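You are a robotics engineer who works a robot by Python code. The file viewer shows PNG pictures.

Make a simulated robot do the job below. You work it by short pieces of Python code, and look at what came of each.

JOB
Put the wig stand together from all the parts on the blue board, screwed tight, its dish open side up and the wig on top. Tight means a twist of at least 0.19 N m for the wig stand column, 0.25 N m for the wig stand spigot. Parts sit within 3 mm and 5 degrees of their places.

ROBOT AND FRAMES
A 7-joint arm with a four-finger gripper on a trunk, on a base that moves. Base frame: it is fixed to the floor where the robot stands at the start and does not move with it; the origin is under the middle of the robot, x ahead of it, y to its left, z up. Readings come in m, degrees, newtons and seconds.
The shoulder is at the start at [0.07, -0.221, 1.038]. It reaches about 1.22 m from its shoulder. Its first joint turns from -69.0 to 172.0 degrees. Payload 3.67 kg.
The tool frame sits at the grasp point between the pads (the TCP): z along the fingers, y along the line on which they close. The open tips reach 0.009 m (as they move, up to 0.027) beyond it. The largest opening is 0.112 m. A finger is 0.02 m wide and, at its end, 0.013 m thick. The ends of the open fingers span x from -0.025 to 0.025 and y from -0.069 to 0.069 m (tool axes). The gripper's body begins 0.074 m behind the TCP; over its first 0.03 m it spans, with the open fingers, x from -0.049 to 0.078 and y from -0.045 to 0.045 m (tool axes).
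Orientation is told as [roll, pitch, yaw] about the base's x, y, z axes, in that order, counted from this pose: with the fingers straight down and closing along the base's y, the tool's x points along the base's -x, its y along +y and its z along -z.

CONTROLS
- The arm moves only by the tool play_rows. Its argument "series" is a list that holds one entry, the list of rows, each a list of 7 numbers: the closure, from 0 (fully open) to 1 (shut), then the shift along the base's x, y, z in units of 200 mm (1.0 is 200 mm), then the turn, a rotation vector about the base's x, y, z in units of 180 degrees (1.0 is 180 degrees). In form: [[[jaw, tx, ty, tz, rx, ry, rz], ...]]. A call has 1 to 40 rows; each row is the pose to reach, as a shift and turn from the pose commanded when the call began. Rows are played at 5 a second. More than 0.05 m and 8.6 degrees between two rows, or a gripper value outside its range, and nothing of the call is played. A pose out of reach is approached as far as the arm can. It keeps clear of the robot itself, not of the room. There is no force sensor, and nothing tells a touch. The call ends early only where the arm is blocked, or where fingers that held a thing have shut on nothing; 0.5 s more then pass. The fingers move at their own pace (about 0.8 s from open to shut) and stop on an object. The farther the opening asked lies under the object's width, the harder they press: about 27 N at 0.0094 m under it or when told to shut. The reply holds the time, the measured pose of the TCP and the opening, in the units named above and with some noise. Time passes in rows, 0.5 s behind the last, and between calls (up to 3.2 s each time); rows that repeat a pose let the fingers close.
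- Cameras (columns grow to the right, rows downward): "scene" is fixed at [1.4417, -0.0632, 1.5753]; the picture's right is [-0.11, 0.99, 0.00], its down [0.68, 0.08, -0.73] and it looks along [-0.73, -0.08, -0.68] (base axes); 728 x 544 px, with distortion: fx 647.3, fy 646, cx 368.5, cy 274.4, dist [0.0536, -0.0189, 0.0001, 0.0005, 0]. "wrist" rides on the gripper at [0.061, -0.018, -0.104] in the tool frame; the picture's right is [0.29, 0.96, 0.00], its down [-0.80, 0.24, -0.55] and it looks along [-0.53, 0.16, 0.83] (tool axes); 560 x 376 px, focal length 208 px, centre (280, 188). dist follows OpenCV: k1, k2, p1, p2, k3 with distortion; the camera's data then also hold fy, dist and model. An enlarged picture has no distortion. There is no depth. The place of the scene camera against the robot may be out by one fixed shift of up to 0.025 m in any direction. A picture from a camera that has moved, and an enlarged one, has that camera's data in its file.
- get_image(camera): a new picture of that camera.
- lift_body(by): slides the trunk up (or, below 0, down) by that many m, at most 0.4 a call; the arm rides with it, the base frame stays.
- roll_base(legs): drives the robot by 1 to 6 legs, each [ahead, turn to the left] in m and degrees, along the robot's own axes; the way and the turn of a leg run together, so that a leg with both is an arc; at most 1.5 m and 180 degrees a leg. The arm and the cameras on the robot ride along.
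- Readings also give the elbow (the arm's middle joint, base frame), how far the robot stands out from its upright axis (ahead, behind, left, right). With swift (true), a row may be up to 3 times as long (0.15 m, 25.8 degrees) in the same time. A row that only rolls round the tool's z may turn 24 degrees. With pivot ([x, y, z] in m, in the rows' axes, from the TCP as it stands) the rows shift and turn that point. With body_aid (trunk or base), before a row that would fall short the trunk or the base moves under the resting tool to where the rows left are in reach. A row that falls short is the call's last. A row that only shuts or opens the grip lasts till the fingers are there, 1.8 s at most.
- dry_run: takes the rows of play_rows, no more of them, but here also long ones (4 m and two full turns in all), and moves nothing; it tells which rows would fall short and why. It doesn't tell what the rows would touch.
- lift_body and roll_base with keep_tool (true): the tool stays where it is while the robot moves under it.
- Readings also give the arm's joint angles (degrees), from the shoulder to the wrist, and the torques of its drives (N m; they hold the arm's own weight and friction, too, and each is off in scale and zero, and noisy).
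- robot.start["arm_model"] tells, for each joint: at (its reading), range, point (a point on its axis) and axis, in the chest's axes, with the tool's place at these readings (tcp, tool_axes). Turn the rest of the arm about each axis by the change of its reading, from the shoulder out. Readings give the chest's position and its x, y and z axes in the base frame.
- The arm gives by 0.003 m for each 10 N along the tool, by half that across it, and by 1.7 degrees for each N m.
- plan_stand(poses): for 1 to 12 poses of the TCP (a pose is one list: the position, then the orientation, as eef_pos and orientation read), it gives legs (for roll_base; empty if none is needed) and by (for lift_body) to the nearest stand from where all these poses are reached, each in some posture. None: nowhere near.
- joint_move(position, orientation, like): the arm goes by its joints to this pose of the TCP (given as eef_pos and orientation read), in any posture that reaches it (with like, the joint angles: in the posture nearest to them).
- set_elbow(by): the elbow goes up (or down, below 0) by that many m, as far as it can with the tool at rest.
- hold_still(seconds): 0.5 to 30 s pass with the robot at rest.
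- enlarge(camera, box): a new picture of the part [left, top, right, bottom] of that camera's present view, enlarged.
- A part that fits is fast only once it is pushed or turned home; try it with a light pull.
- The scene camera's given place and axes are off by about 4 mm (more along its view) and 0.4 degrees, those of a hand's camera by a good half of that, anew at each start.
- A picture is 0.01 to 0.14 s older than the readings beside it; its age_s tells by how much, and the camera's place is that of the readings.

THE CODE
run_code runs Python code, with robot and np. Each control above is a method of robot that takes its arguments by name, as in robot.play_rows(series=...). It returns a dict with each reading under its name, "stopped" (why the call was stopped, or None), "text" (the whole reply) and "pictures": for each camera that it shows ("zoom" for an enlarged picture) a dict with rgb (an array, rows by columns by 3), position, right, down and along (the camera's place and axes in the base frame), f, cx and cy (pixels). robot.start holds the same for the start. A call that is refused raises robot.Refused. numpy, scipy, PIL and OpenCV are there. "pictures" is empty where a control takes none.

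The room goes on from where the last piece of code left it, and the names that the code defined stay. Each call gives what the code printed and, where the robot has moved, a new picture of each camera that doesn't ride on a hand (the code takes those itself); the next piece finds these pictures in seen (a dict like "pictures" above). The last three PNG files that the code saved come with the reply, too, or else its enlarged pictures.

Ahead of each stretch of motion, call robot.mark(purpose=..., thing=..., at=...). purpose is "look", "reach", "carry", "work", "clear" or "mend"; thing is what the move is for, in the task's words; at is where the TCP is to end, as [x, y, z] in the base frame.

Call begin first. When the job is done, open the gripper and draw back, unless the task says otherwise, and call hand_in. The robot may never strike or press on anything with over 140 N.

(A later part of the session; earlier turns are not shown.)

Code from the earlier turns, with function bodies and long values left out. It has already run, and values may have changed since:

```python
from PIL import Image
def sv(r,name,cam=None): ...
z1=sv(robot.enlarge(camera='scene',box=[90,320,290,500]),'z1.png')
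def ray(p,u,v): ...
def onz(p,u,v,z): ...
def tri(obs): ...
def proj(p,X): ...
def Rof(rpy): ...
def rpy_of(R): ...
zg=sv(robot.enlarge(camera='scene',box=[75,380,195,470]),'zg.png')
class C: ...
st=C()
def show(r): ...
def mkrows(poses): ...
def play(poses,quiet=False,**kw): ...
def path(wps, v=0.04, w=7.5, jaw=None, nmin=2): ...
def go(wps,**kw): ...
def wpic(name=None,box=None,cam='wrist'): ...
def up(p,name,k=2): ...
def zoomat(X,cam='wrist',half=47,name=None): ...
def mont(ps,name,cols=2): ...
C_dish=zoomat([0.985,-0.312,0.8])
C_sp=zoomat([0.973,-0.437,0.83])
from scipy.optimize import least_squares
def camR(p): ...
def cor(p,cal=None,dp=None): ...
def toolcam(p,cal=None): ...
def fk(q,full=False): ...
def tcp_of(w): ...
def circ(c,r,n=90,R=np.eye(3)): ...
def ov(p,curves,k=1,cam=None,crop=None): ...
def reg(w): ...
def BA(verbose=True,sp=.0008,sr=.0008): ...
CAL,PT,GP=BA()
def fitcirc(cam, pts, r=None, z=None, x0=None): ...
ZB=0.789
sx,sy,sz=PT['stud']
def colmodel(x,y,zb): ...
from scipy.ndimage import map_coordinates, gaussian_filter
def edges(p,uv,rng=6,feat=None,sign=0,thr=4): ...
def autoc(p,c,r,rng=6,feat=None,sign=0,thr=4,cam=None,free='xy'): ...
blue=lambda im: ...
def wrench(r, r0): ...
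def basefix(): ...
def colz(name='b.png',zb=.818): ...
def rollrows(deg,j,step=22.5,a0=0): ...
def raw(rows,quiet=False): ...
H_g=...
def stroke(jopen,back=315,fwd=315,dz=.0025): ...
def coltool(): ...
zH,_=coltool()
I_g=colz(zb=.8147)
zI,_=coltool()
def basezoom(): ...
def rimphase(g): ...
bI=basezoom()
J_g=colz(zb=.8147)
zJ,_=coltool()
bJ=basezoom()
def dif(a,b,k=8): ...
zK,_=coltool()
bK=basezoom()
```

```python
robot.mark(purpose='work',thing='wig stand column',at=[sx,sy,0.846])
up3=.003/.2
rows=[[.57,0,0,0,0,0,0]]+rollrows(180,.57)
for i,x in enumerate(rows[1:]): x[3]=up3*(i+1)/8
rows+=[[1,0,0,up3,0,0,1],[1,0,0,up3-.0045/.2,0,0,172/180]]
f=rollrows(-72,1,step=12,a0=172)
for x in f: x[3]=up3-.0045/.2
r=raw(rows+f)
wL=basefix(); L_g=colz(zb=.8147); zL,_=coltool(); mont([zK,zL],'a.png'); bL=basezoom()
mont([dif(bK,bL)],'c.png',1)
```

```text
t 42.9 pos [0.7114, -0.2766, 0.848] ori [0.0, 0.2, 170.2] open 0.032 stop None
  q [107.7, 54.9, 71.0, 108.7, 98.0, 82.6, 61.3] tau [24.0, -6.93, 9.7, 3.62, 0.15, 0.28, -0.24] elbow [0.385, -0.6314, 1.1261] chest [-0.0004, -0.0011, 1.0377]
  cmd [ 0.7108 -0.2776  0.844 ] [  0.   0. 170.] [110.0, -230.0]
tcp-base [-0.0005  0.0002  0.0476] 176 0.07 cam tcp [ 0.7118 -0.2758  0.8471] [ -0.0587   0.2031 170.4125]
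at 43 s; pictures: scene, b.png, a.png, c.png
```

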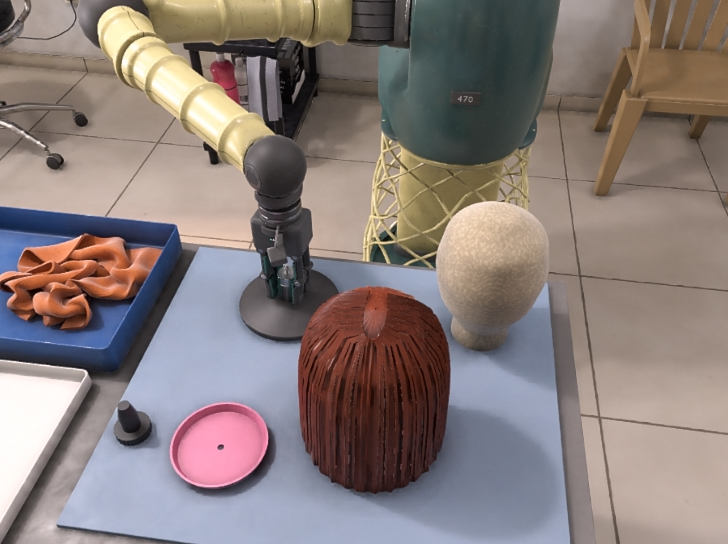

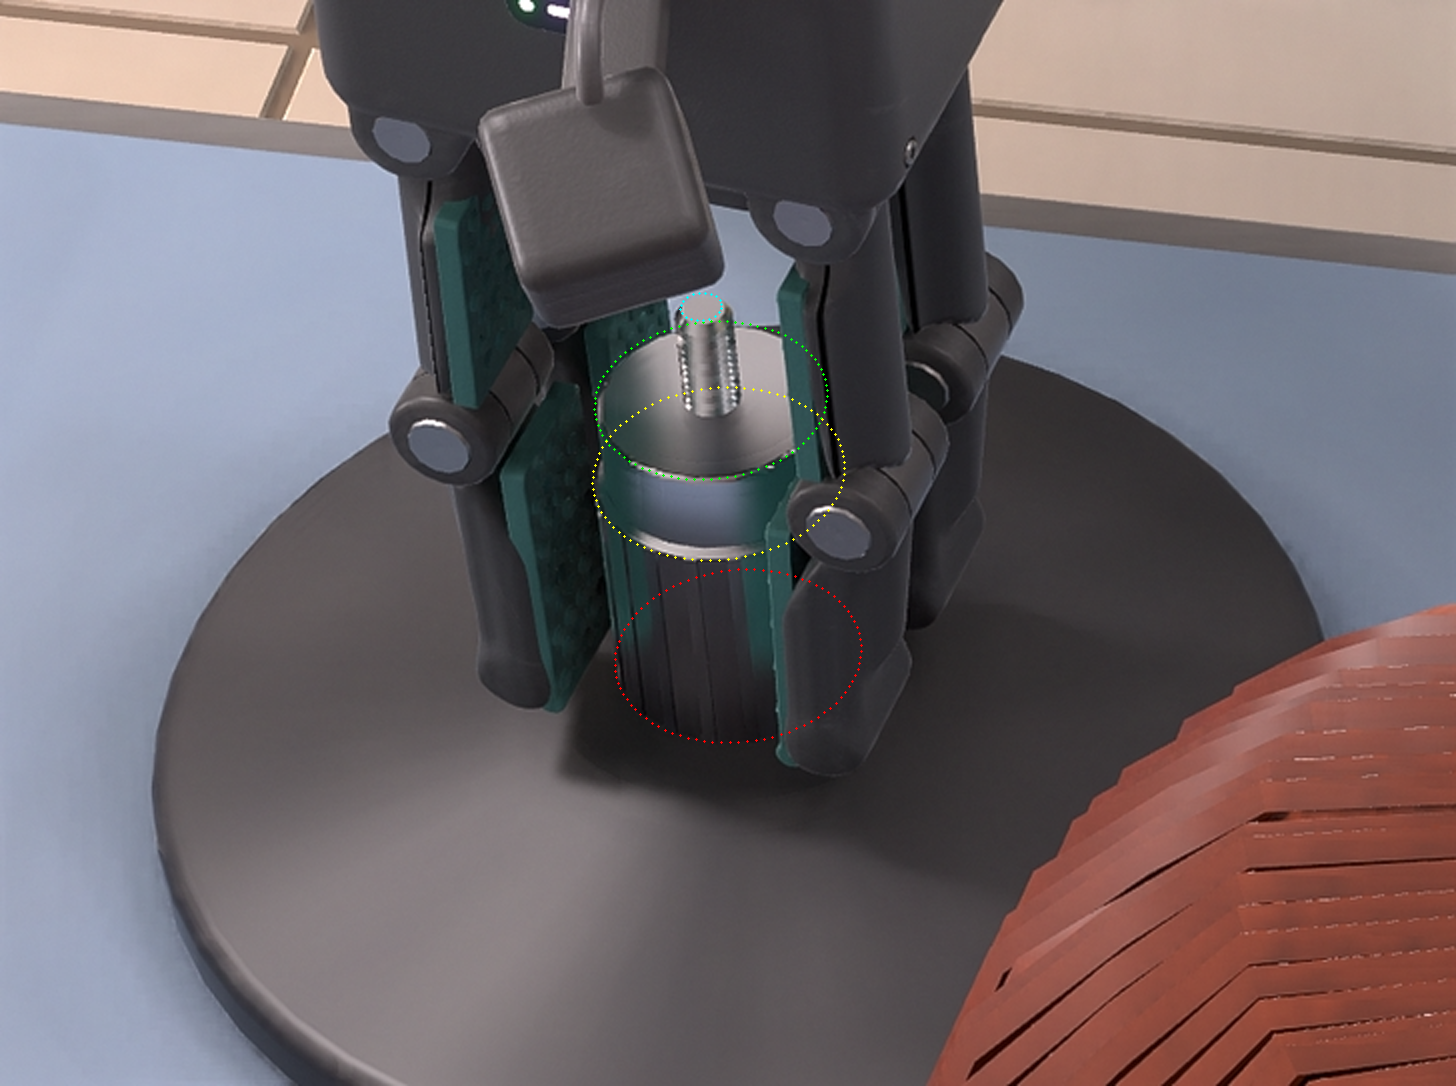

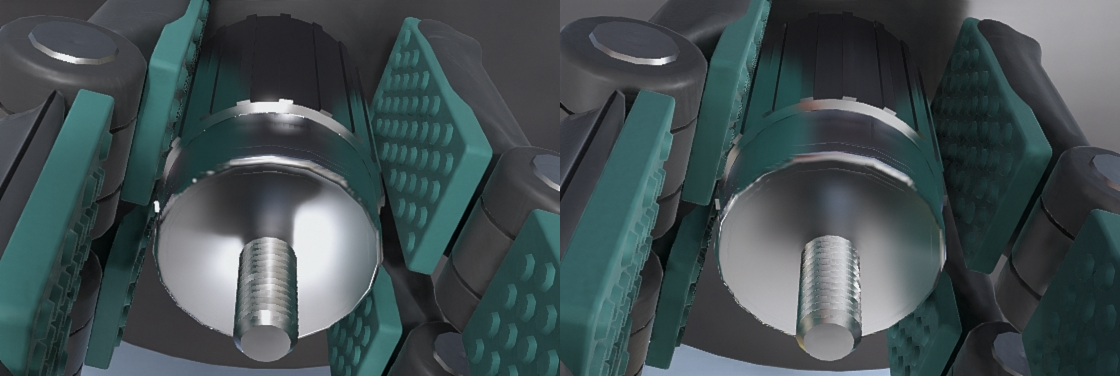

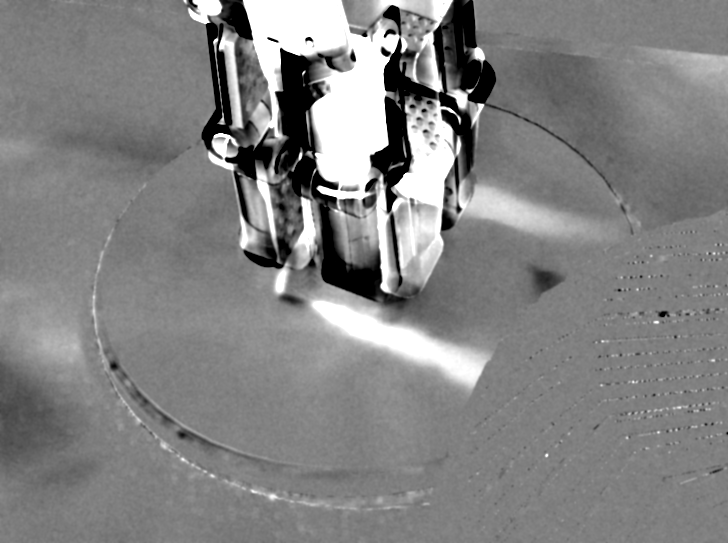

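```python
robot.mark(purpose='work',thing='wig stand column',at=[sx,sy,0.847])
r=raw(rollrows(-100,1,step=12.5))
wM=basefix(); zM,_=coltool(); mont([zL,zM],'a.png'); bM=basezoom()
mont([dif(bK,bM)],'c.png',1)
def phase(g,N=None):
    a,rr,x=rimphase(g); m=((a>215)&(a<290))|((a>125)&(a<160)); a=a[m]; rr=rr[m]; o=np.argsort(a); a=a[o]; rr=rr[o]
    from scipy.ndimage import median_filter
    d=np.clip(rr-median_filter(rr,41,mode='nearest'),-.2,.2)
    if N is None:
        Ns=np.arange(24,100); amp=[abs(np.mean(d*np.exp(1j*n*np.radians(a)))) for n in Ns]; N=Ns[np.argmax(amp)]
    c=np.mean(d*np.exp(1j*N*np.radians(a))); return int(N),round(abs(c),3),round(np.degrees(np.angle(c))/N,2),x[:2]
for g in (bI,bJ,bK,bL,bM): print(phase(g),phase(g,48))
```

```text
t 44.9 pos [0.7115, -0.2766, 0.8475] ori [-0.2, -0.3, 70.8] open 0.032 stop None
  q [111.0, 54.2, 66.6, 108.7, 99.5, 80.3, 160.4] tau [25.44, -7.88, 10.81, 1.97, 0.25, 0.65, 0.18] elbow [0.3827, -0.6249, 1.1432] chest [-0.0, -0.0007, 1.0377]
  cmd [ 0.7108 -0.2776  0.844 ] [ 0.  0. 70.] [10.0, -330.0]
tcp-base [0.0004 0.0001 0.0472] 167 0.1 cam tcp [ 0.7115 -0.2758  0.8456] [-0.1194 -0.2712 70.963 ]
(45, np.float64(0.039), np.float64(-1.13), array([ 0.7088, -0.2781])) (48, np.float64(0.036), np.float64(0.23), array([ 0.7088, -0.2781]))
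(45, np.float64(0.037), np.float64(-0.73), array([ 0.7087, -0.2779])) (48, np.float64(0.035), np.float64(0.62), array([ 0.7087, -0.2779]))
(48, np.float64(0.034), np.float64(0.39), array([ 0.7086, -0.278 ])) (48, np.float64(0.034), np.float64(0.39), array([ 0.7086, -0.278 ]))
(48, np.float64(0.034), np.float64(-0.03), array([ 0.7086, -0.2779])) (48, np.float64(0.034), np.float64(-0.03), array([ 0.7086, -0.2779]))
(48, np.float64(0.037), np.float64(0.55), array([ 0.7085, -0.2779])) (48, np.float64(0.037), np.float64(0.55), array([ 0.7085, -0.2779]))
at 45 s; pictures: scene, a.png, c.png
```

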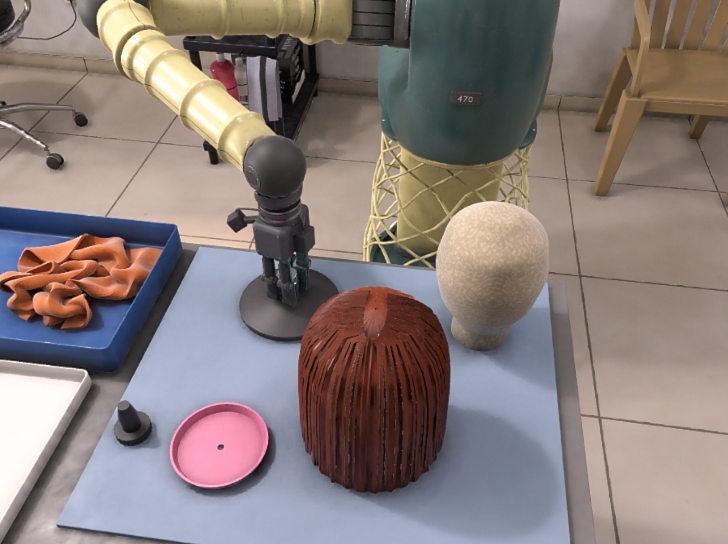

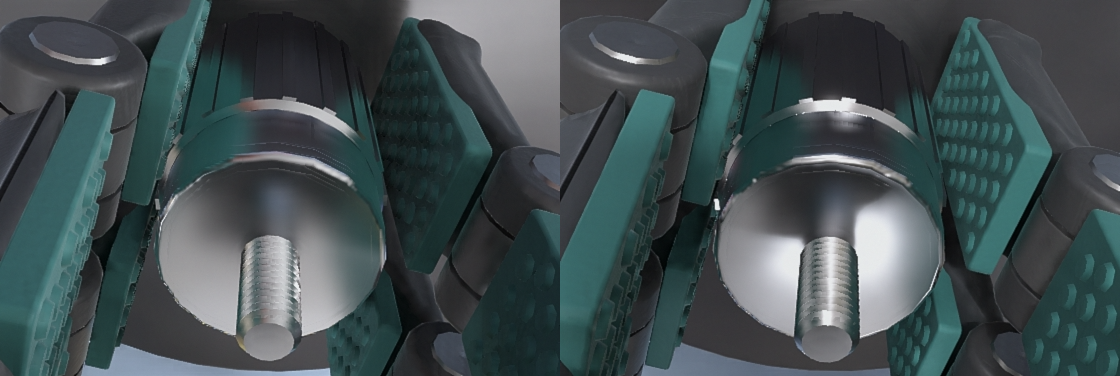

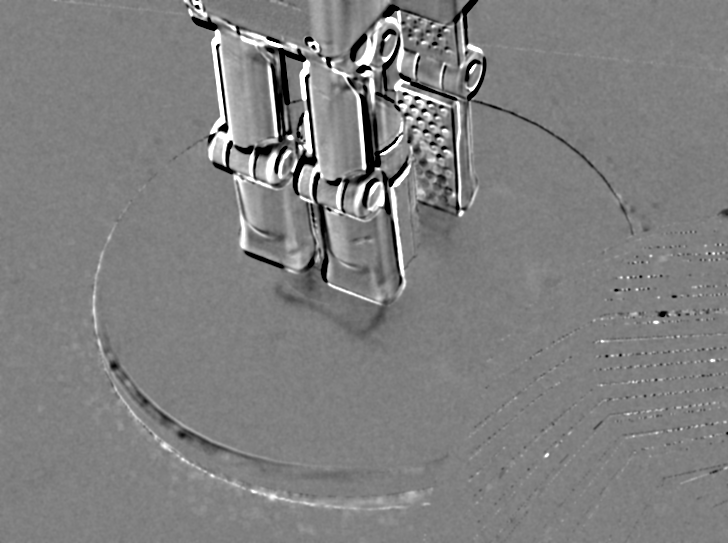

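```python
robot.mark(purpose='work',thing='wig stand column',at=[sx,sy,0.847])
r=raw(rollrows(-9,1,step=4.5))
wN=basefix(); zN,_=coltool(); mont([zM,zN],'a.png'); bN=basezoom()
mont([dif(bM,bN)],'c.png',1); print(phase(bN,48))
```

```text
t 45.7 pos [0.7115, -0.2768, 0.8463] ori [0.0, -0.4, 61.6] open 0.0327 stop None
  q [110.5, 54.4, 67.1, 108.7, 99.3, 80.3, 169.5] tau [24.6, -9.25, 10.83, 1.03, -0.12, 0.52, 0.2] elbow [0.3854, -0.6228, 1.1431] chest [0.0005, -0.001, 1.0369]
  cmd [ 0.7108 -0.2776  0.844 ] [ 0.  0. 61.] [0.0, -340.0]
tcp-base [ 0.0003 -0.0002  0.0467] 171 0.11 cam tcp [ 0.7116 -0.2768  0.8456] [-0.1332 -0.4234 61.835 ]
(48, np.float64(0.031), np.float64(0.23), array([ 0.7086, -0.2779]))
at 46 s; pictures: scene, a.png, c.png
```

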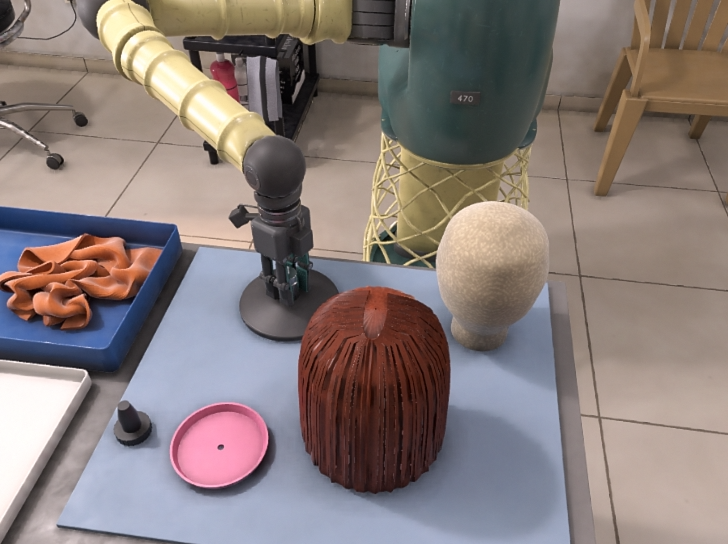

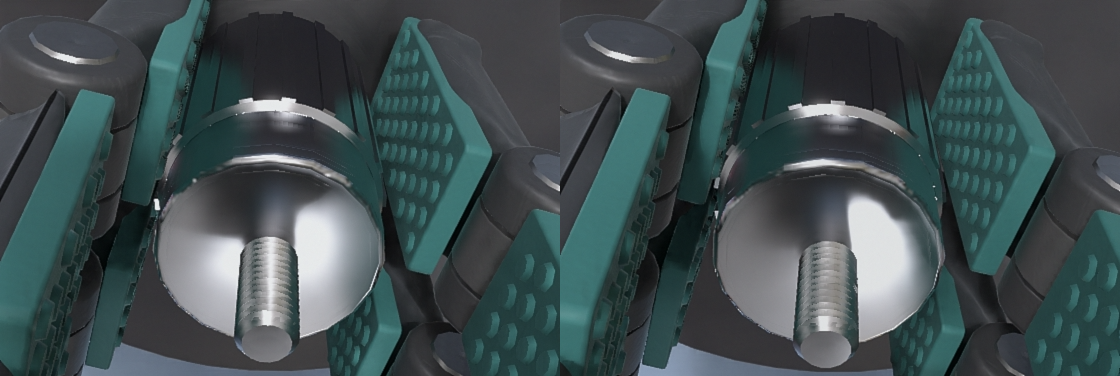

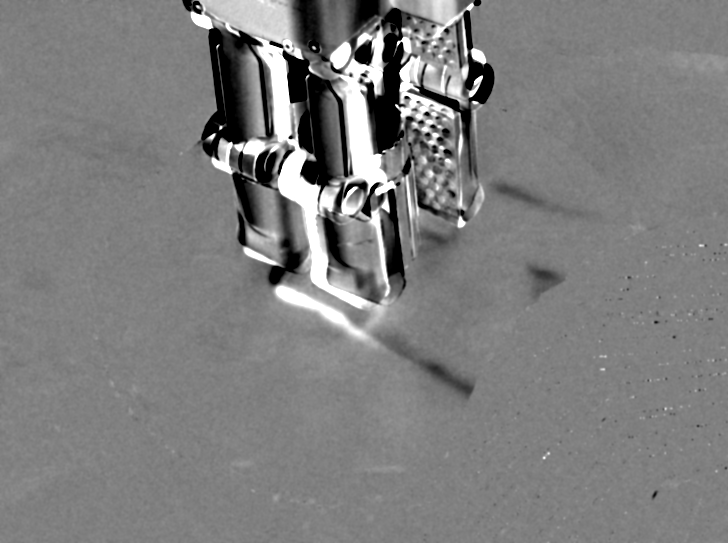

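```python
dx,dy,dz=PT['dish']
def fit2(views,x0):
    def f(x): return [np.hypot(*(onz(cor(p),u,v,x[2])[:2]-x[:2]))-x[3] for p,pts in views for u,v in pts]
    s=least_squares(f,x0,x_scale=1e-3); return s.x,round(np.abs(s.fun).max()*1000,2)
print('rim out',fit2([(z1,[(303,398),(470,249),(598,352),(430,504)]),(C_dish,[(45,208),(255,55),(472,215),(265,364)])],[dx,dy,.81,.068]))
dm=[circ([dx,dy,.809],.068,200),circ([dx,dy,.809],.0655,200),circ([dx,dy,dz],.061,200),circ([dx,dy,ZB],.063,200),circ([dx,dy,dz],.0045,30)]
Image.fromarray(ov(z1,dm,2)[400:1086,500:1300]).save('a.png'); Image.fromarray(ov(C_dish,dm,2)).save('b.png')
X=tri([(cor(zg),345,275),(cor(C_sp),284,518-376)])[0]; print(X); gx,gy=X[:2]
sm=[circ([gx,gy,ZB+.013],.026),circ([gx,gy,ZB],.026),circ([gx,gy,ZB+.013],.0125),circ([gx,gy,ZB+.061],.008,40),circ([gx,gy,ZB+.04],.0125)]
mont([ov(zg,sm,2,crop=([gx,gy,.81],330)),ov(C_sp,sm,2,crop=([gx,gy,.81],330))],'c.png')
```

```text
rim out (array([ 0.9946, -0.3154,  0.8039,  0.0661]), np.float64(0.51))
[ 0.9811 -0.4451  0.8016]
at 46 s; pictures: a.png, b.png, c.png
```

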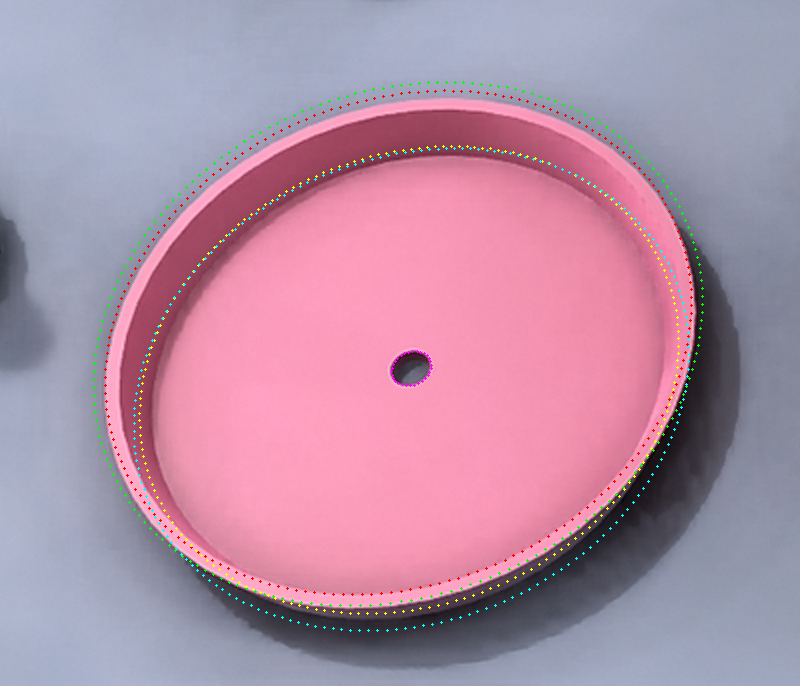

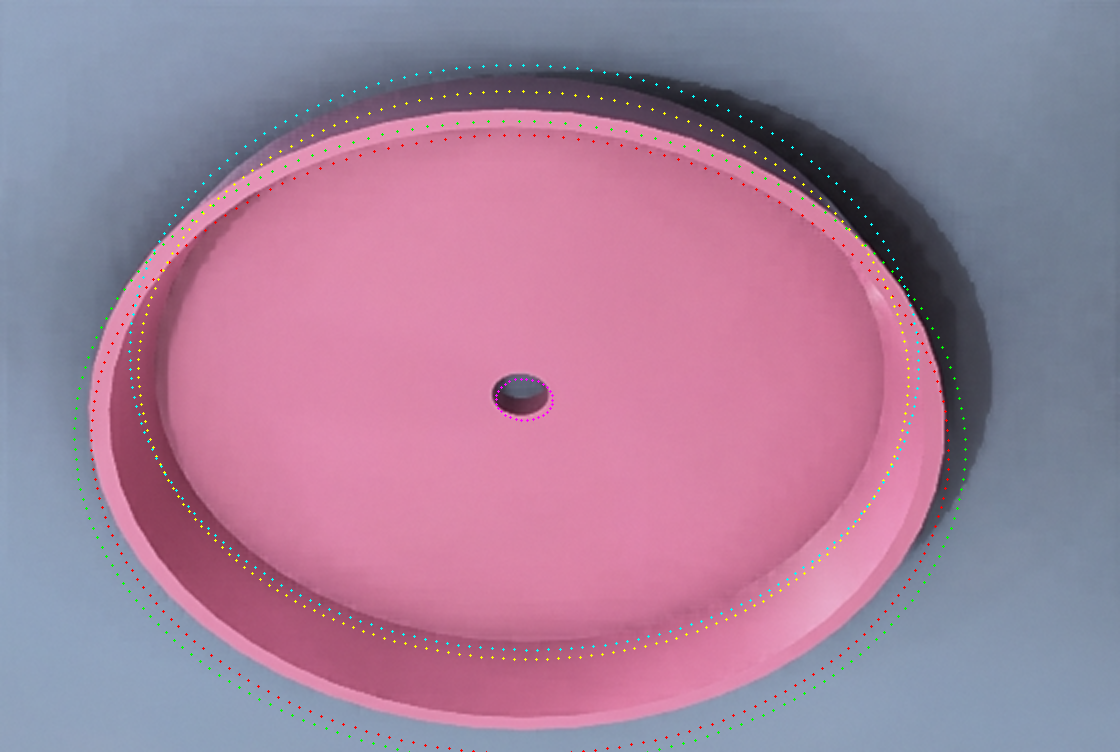

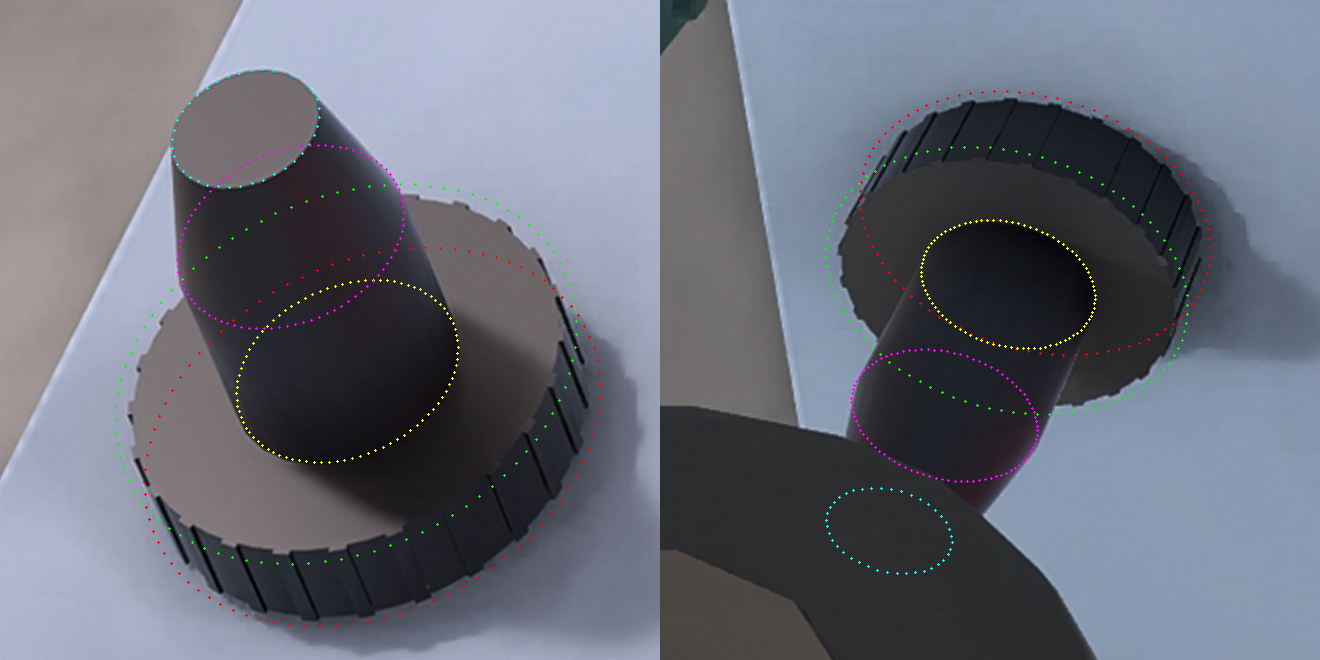

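```python
def tipz(w): return -0.0804+np.sqrt(.0558**2-(w/2-.015)**2)+.0516
def pads(w,T=np.zeros(3),R=np.eye(3)):
    out=[]
    for s in(-1,1):
        for a,b in((.005,.025),(-.025,-.005)):
            t=tipz(w); q=[[x,s*w/2,t] for x in np.linspace(a,b,12)]+[[x,s*w/2,z] for x in(a,b) for z in np.linspace(t-.04,t,16)]
            out+=q
    return T+np.array(out)@R.T
im1=ov(zN,[pads(.0327)],2,cam=toolcam(zN))
th=np.radians(18); az=np.radians(195); er=np.array([np.cos(az),np.sin(az),0]); ez=np.array([0,0,1.])
tt=-np.sin(th)*er-np.cos(th)*ez; nn=np.cos(th)*er-np.sin(th)*ez; RD=np.c_[np.cross(nn,tt),nn,tt]
DO=np.array([0.9948,-0.3152,0.805])
def dpose(w,gap,T=-.0088): return DO+nn*(0.0621+gap-w/2)+tt*(T-tipz(w))
pre=dpose(.022,.004); print(pre,dpose(.008,0),rpy_of(RD))
robot.mark(purpose='clear',thing='wig stand column',at=[sx,sy,0.92])
p0=st.p.copy(); Rk=st.R
poses=[(.57,p0,Rk)]
keep=(st.j,st.p,st.R); st.j=.57
pp=path([(p0+[0,0,.045],Rof([0,0,70])),(p0+[.012,0,.085],Rof([0,0,78])),(pre-tt*.07,RD),(pre-tt*.022,RD)],v=.035)
for i,(j,p,R) in enumerate(pp): poses.append((.57 if p[0]<sx+.05 else min(.804,poses[-1][0]+.08),p,R))
st.j=keep[0]
print(robot.dry_run(series=[mkrows(poses)])['text'])
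robot.mark(purpose='reach',thing='dish',at=list(pre))
r=play(poses)
wO=wpic(); reg(wO); O_d=zoomat(DO+er*.04,half=130); O_g=zoomat(DO+er*.04,'scene',70); O_col=zoomat([sx,sy,.85],'scene',61)
dm=[circ(DO,.0655,200),circ(DO,.0628,200),circ([DO[0],DO[1],.792],.0045,30)]
T,Rt=tcp_of(wO); print(T)
mont([im1,ov(O_d,dm,2)],'a.png',1); Image.fromarray(ov(O_g,dm+[pads(r['opening'],(T+r['eef_pos'])/2,Rt)],2)).save('b.png'); Image.fromarray(ov(O_col,colmodel(sx,sy,.814),2)).save('c.png')
```

```text
[ 0.9335 -0.3316  0.8219] [ 0.9311 -0.3323  0.8201] [-18.   0. 105.]
every row is in reach
t 49.0 pos [0.9262, -0.3325, 0.8434] ori [-18.0, -0.2, 105.1] open 0.0213 stop None
  q [103.1, 47.3, 71.5, 82.5, 94.1, 65.4, 109.7] tau [34.0, -5.71, 15.29, -0.1, -0.31, -0.45, -0.08] elbow [0.443, -0.5811, 1.1122] chest [0.0003, -0.0016, 1.037]
[ 0.9267 -0.3314  0.8438]
at 49 s; pictures: scene, a.png, b.png, c.png
```

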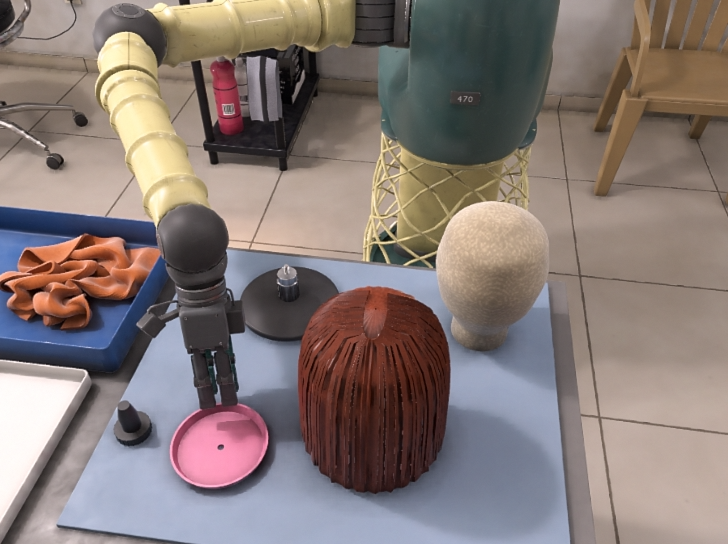

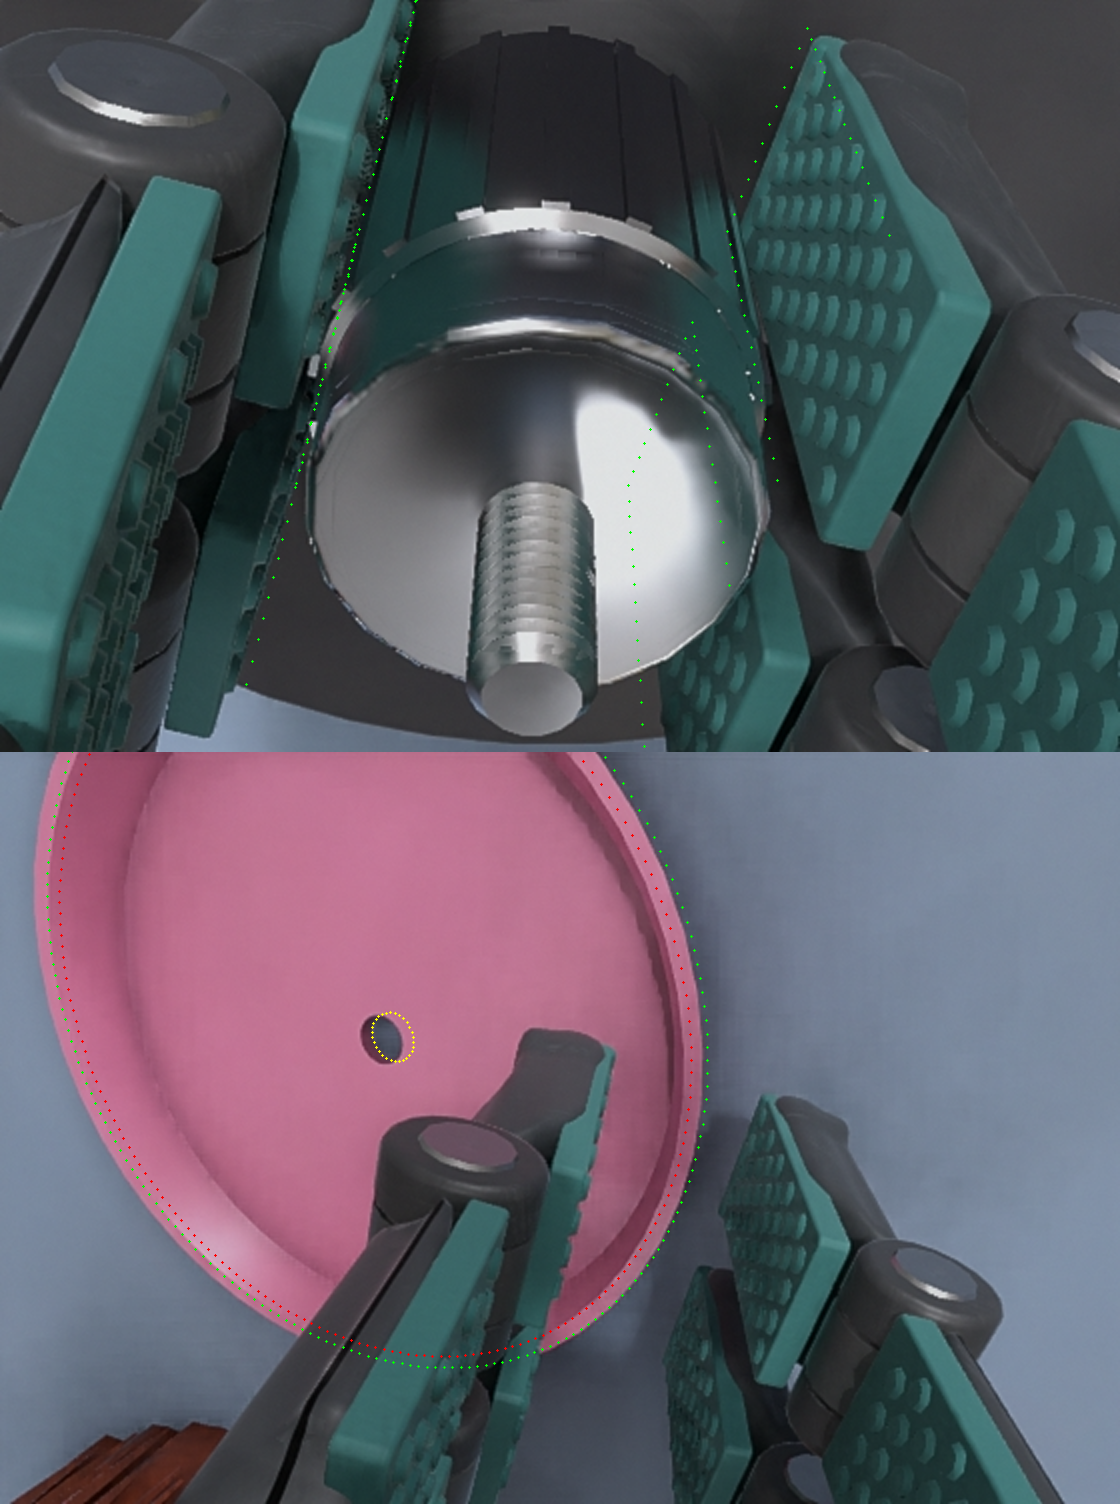

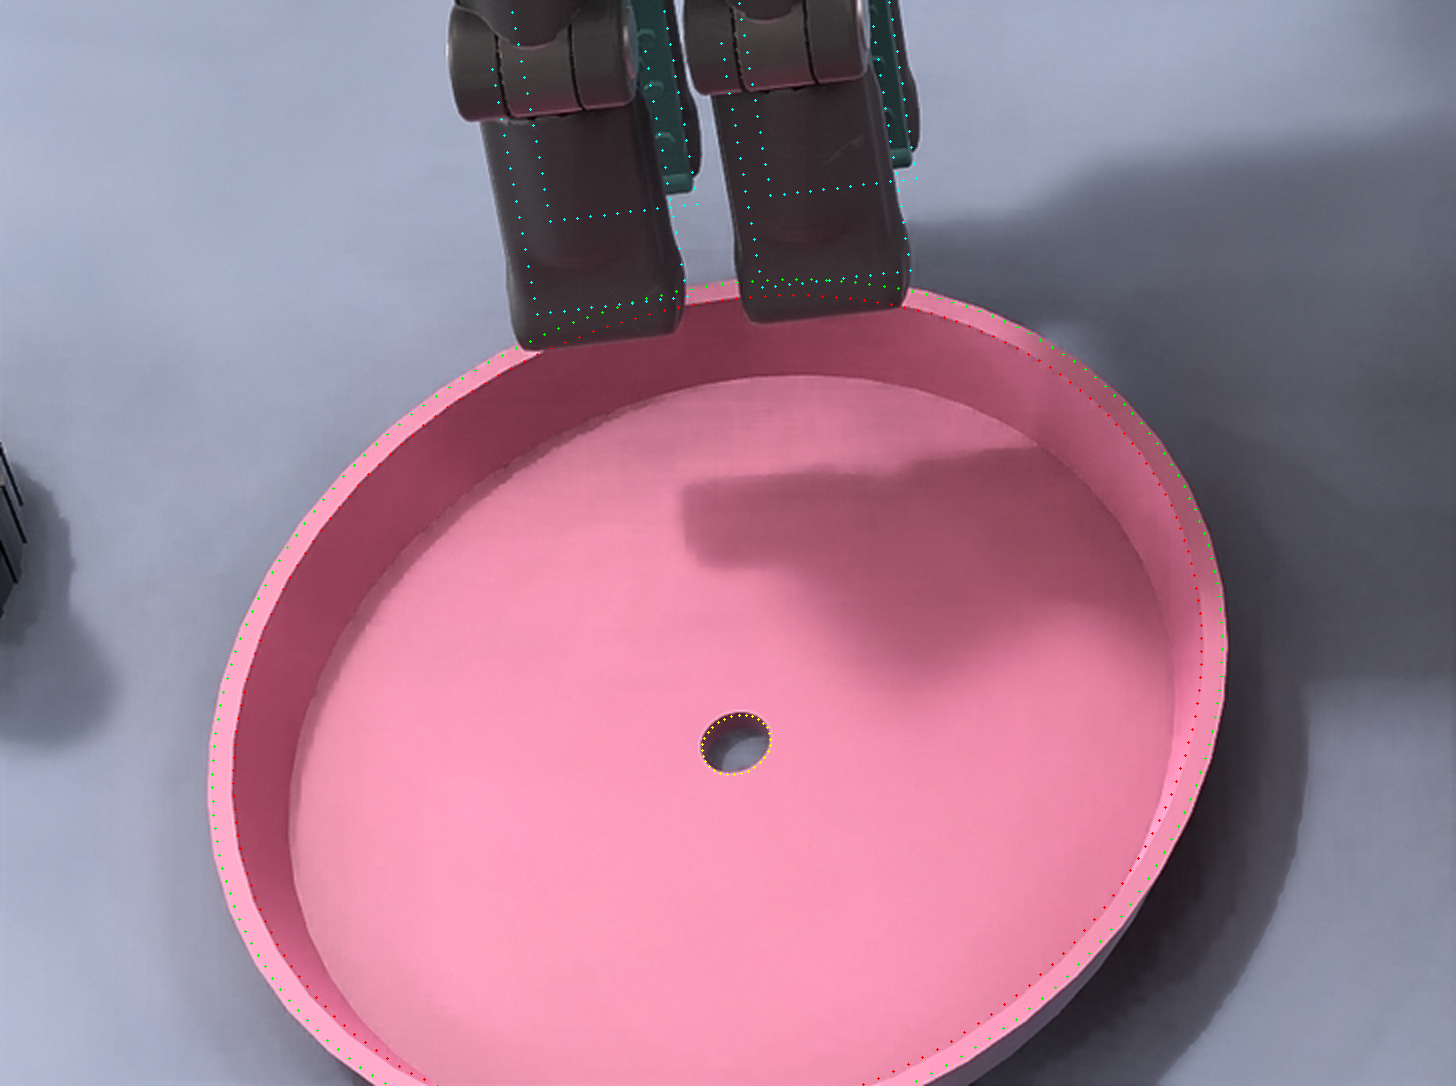

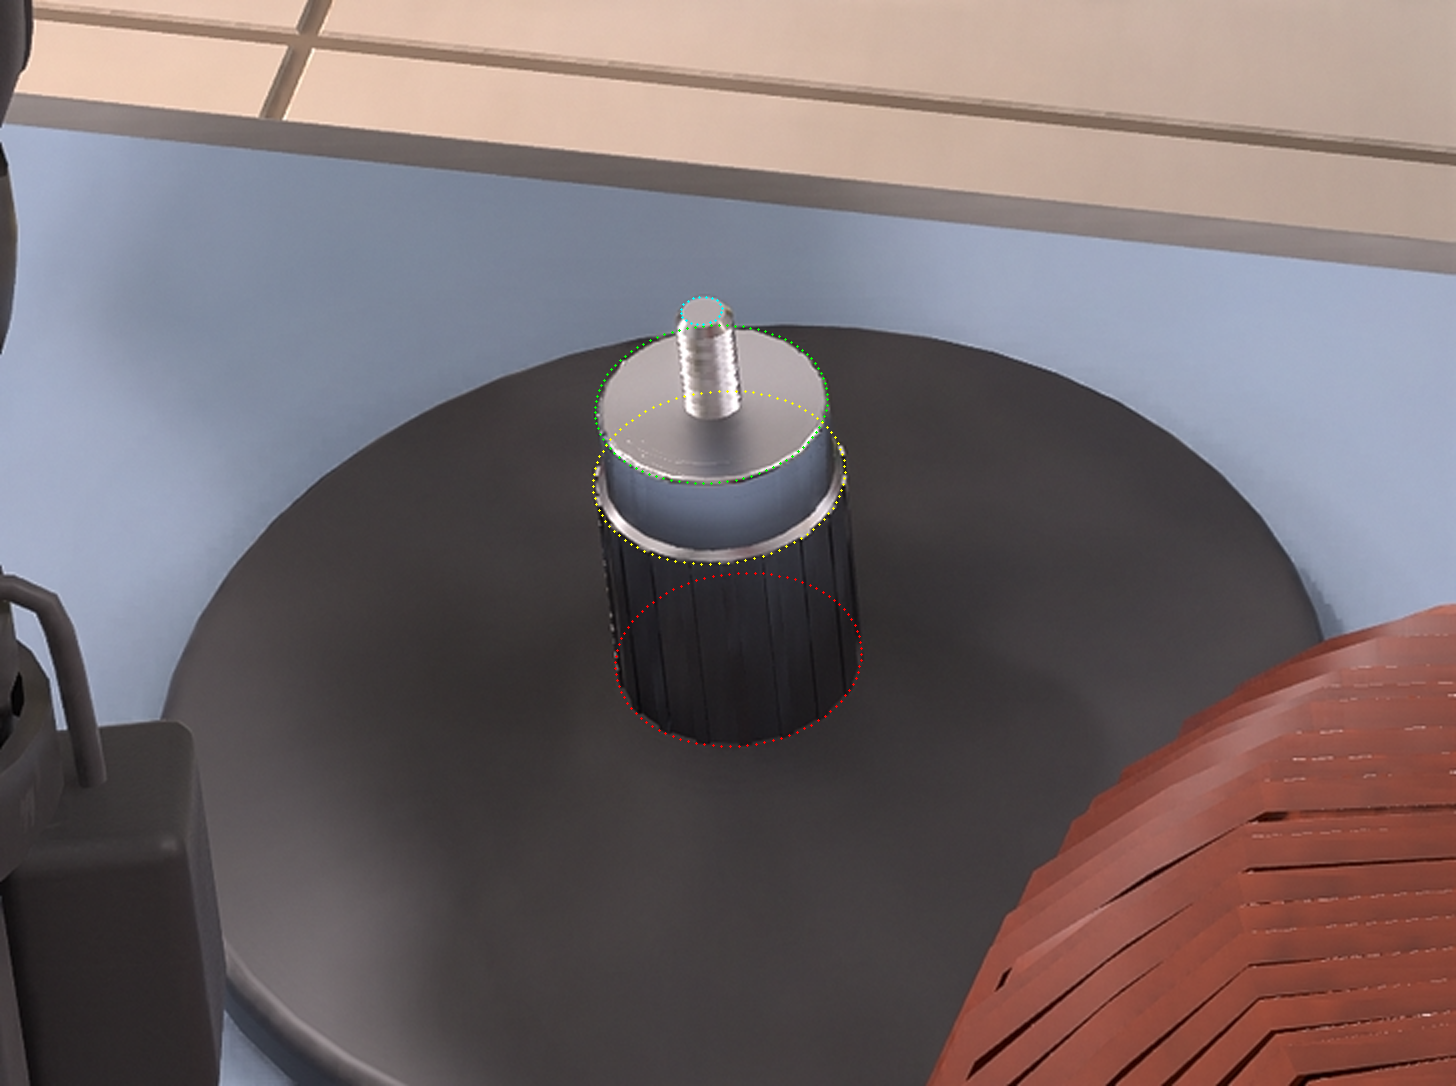

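```python
off=-er*.0013
robot.mark(purpose='reach',thing='dish',at=list(dpose(.008,0)+off))
j=st.j
r=play([(j,pre+off-tt*.012,RD),(j,pre+off-tt*.004,RD),(j,pre+off,RD),(1,dpose(.008,0)+off,RD),(1,dpose(.008,0)+off,RD)])
wP=wpic(); reg(wP); P_d=zoomat(DO+er*.02,half=150); P_g=zoomat(DO+er*.02,'scene',70)
T,Rt=tcp_of(wP); print(T,st.p)
Image.fromarray(ov(P_d,dm,2)).save('a.png'); Image.fromarray(ov(P_g,dm,2)).save('b.png')
```

```text
t 50.2 pos [0.9321, -0.331, 0.8209] ori [-18.1, -0.4, 105.0] open 0.0087 stop None
  q [101.5, 46.7, 71.0, 81.4, 93.8, 63.5, 109.4] tau [32.86, -6.47, 12.89, 1.15, -0.16, -0.43, -0.34] elbow [0.4461, -0.5741, 1.101] chest [0.0, -0.0014, 1.0371]
[ 0.9326 -0.331   0.82  ] [ 0.9323 -0.3319  0.8201]
at 50 s; pictures: scene, a.png, b.png
```

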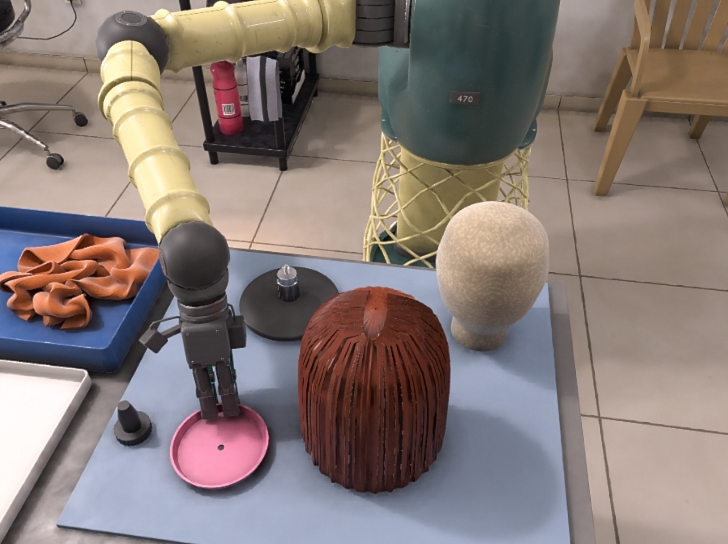

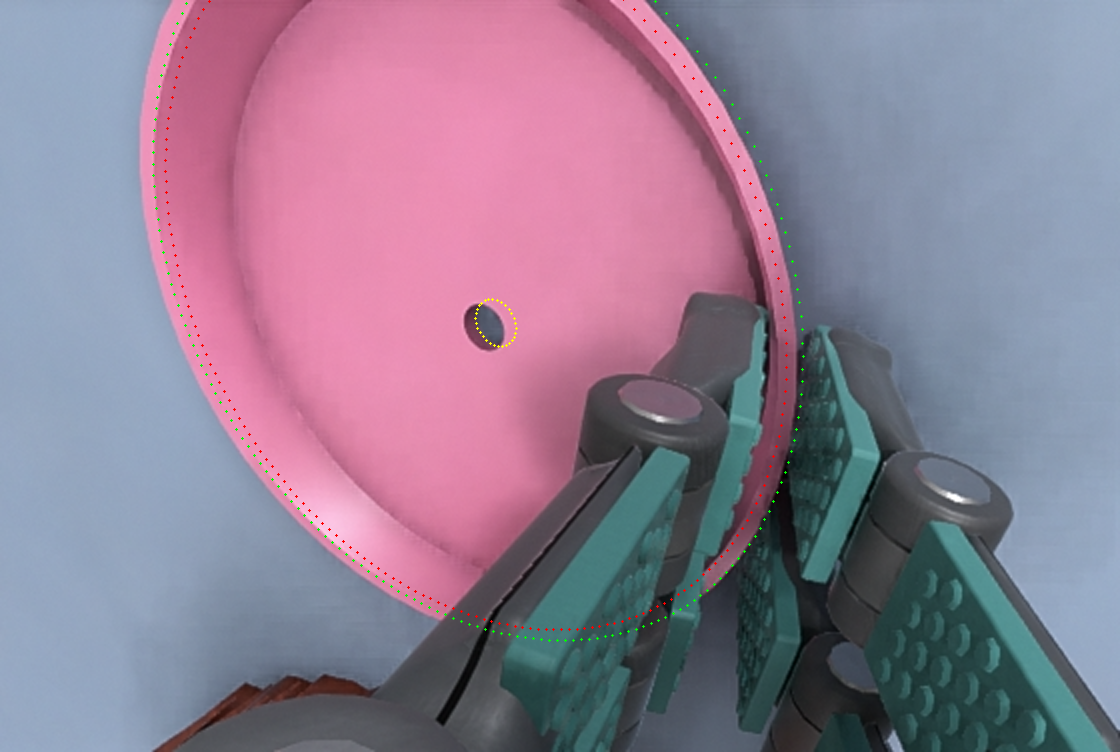

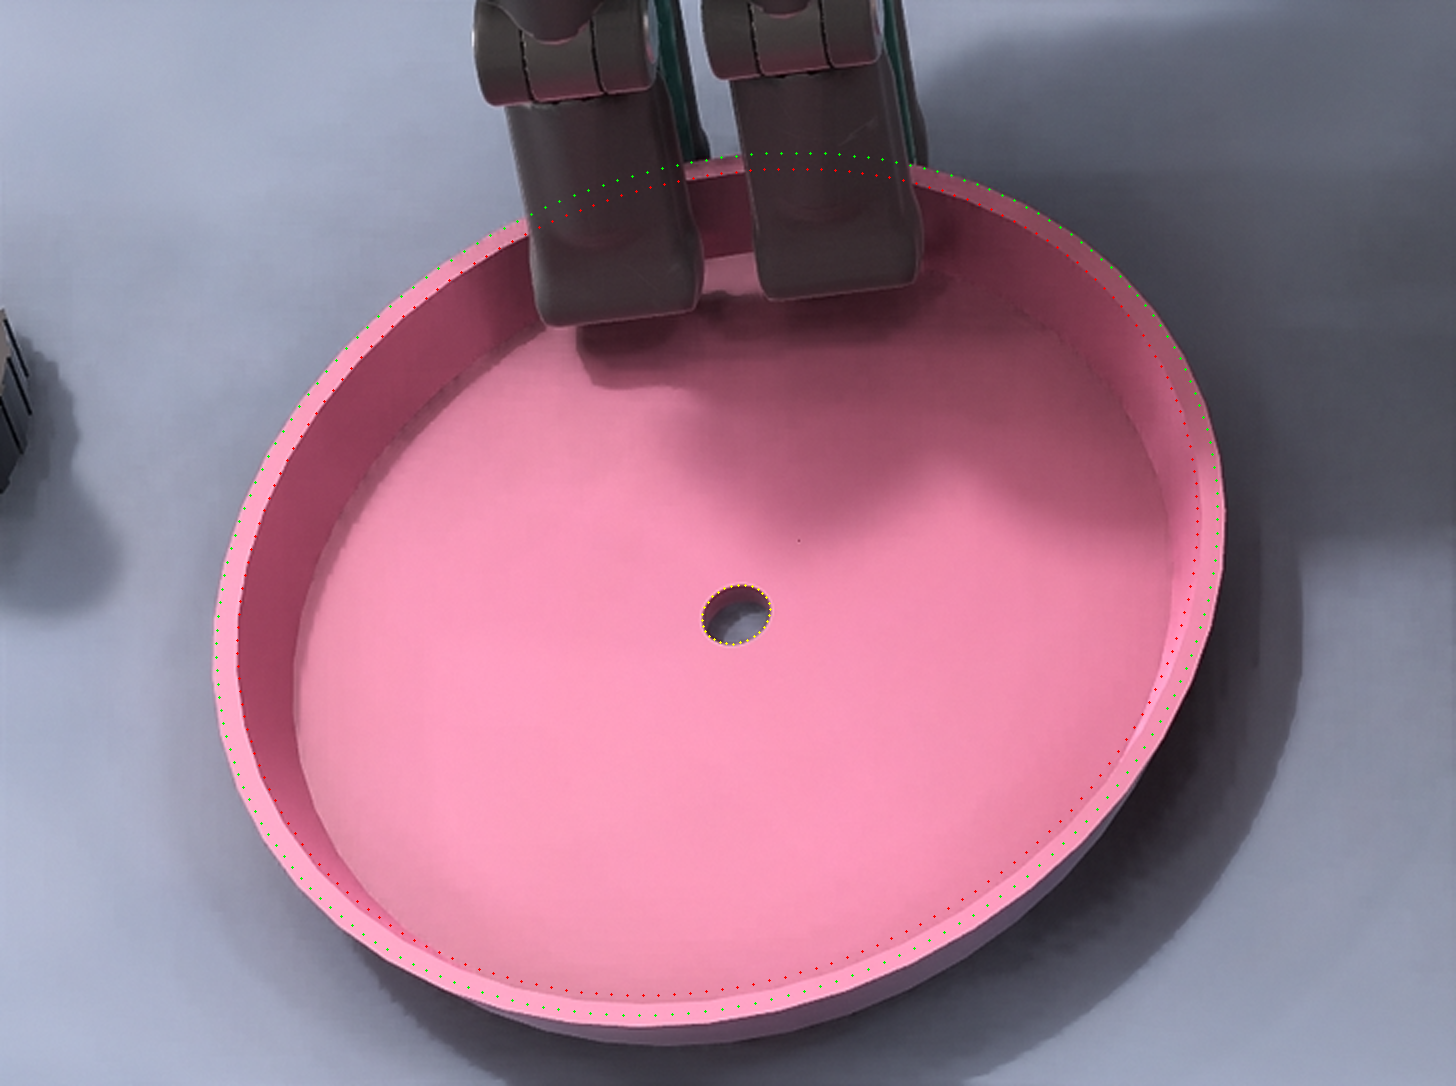

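```python
pD=st.p.copy(); dl=np.array([sx-DO[0]-.0004,sy-DO[1],0])
robot.mark(purpose='carry',thing='dish',at=list(pD+dl+[0,0,.075]))
r=go([(pD+[-.005,0,.04],None),(pD+dl*.35+[0,0,.112],None),(pD+dl*.75+[0,0,.122],None),(pD+dl+[0,0,.113],None)],v=.03)
wQ=wpic(); reg(wQ); DQ=DO+dl+[0,0,.113]; Q_d=zoomat(DQ+er*.0,half=150); Q_g=zoomat(DQ+[0,0,-.02],'scene',61)
def dmodel(c,R=np.eye(3)): return [circ(c,.0658,200,R),circ(c,.0630,200,R),circ(c-R[:,2]*.013,.0045,30,R)]
T,Rt=tcp_of(wQ); print(T,st.p)
Image.fromarray(ov(Q_d,dmodel(DQ),2)).save('a.png'); Image.fromarray(ov(Q_g,dmodel(DQ),2)).save('b.png')
```

```text
t 53.4 pos [0.6472, -0.2932, 0.9318] ori [-18.0, -0.1, 105.0] open 0.0087 stop None
  q [116.7, 67.3, 72.6, 124.8, 90.5, 76.9, 132.2] tau [21.99, -12.59, 13.06, 0.46, -0.47, -0.28, -0.1] elbow [0.2813, -0.688, 1.1294] chest [0.0005, -0.0015, 1.0376]
[ 0.6479 -0.2927  0.9312] [ 0.6479 -0.2943  0.9331]
at 53 s; pictures: scene, a.png, b.png
```

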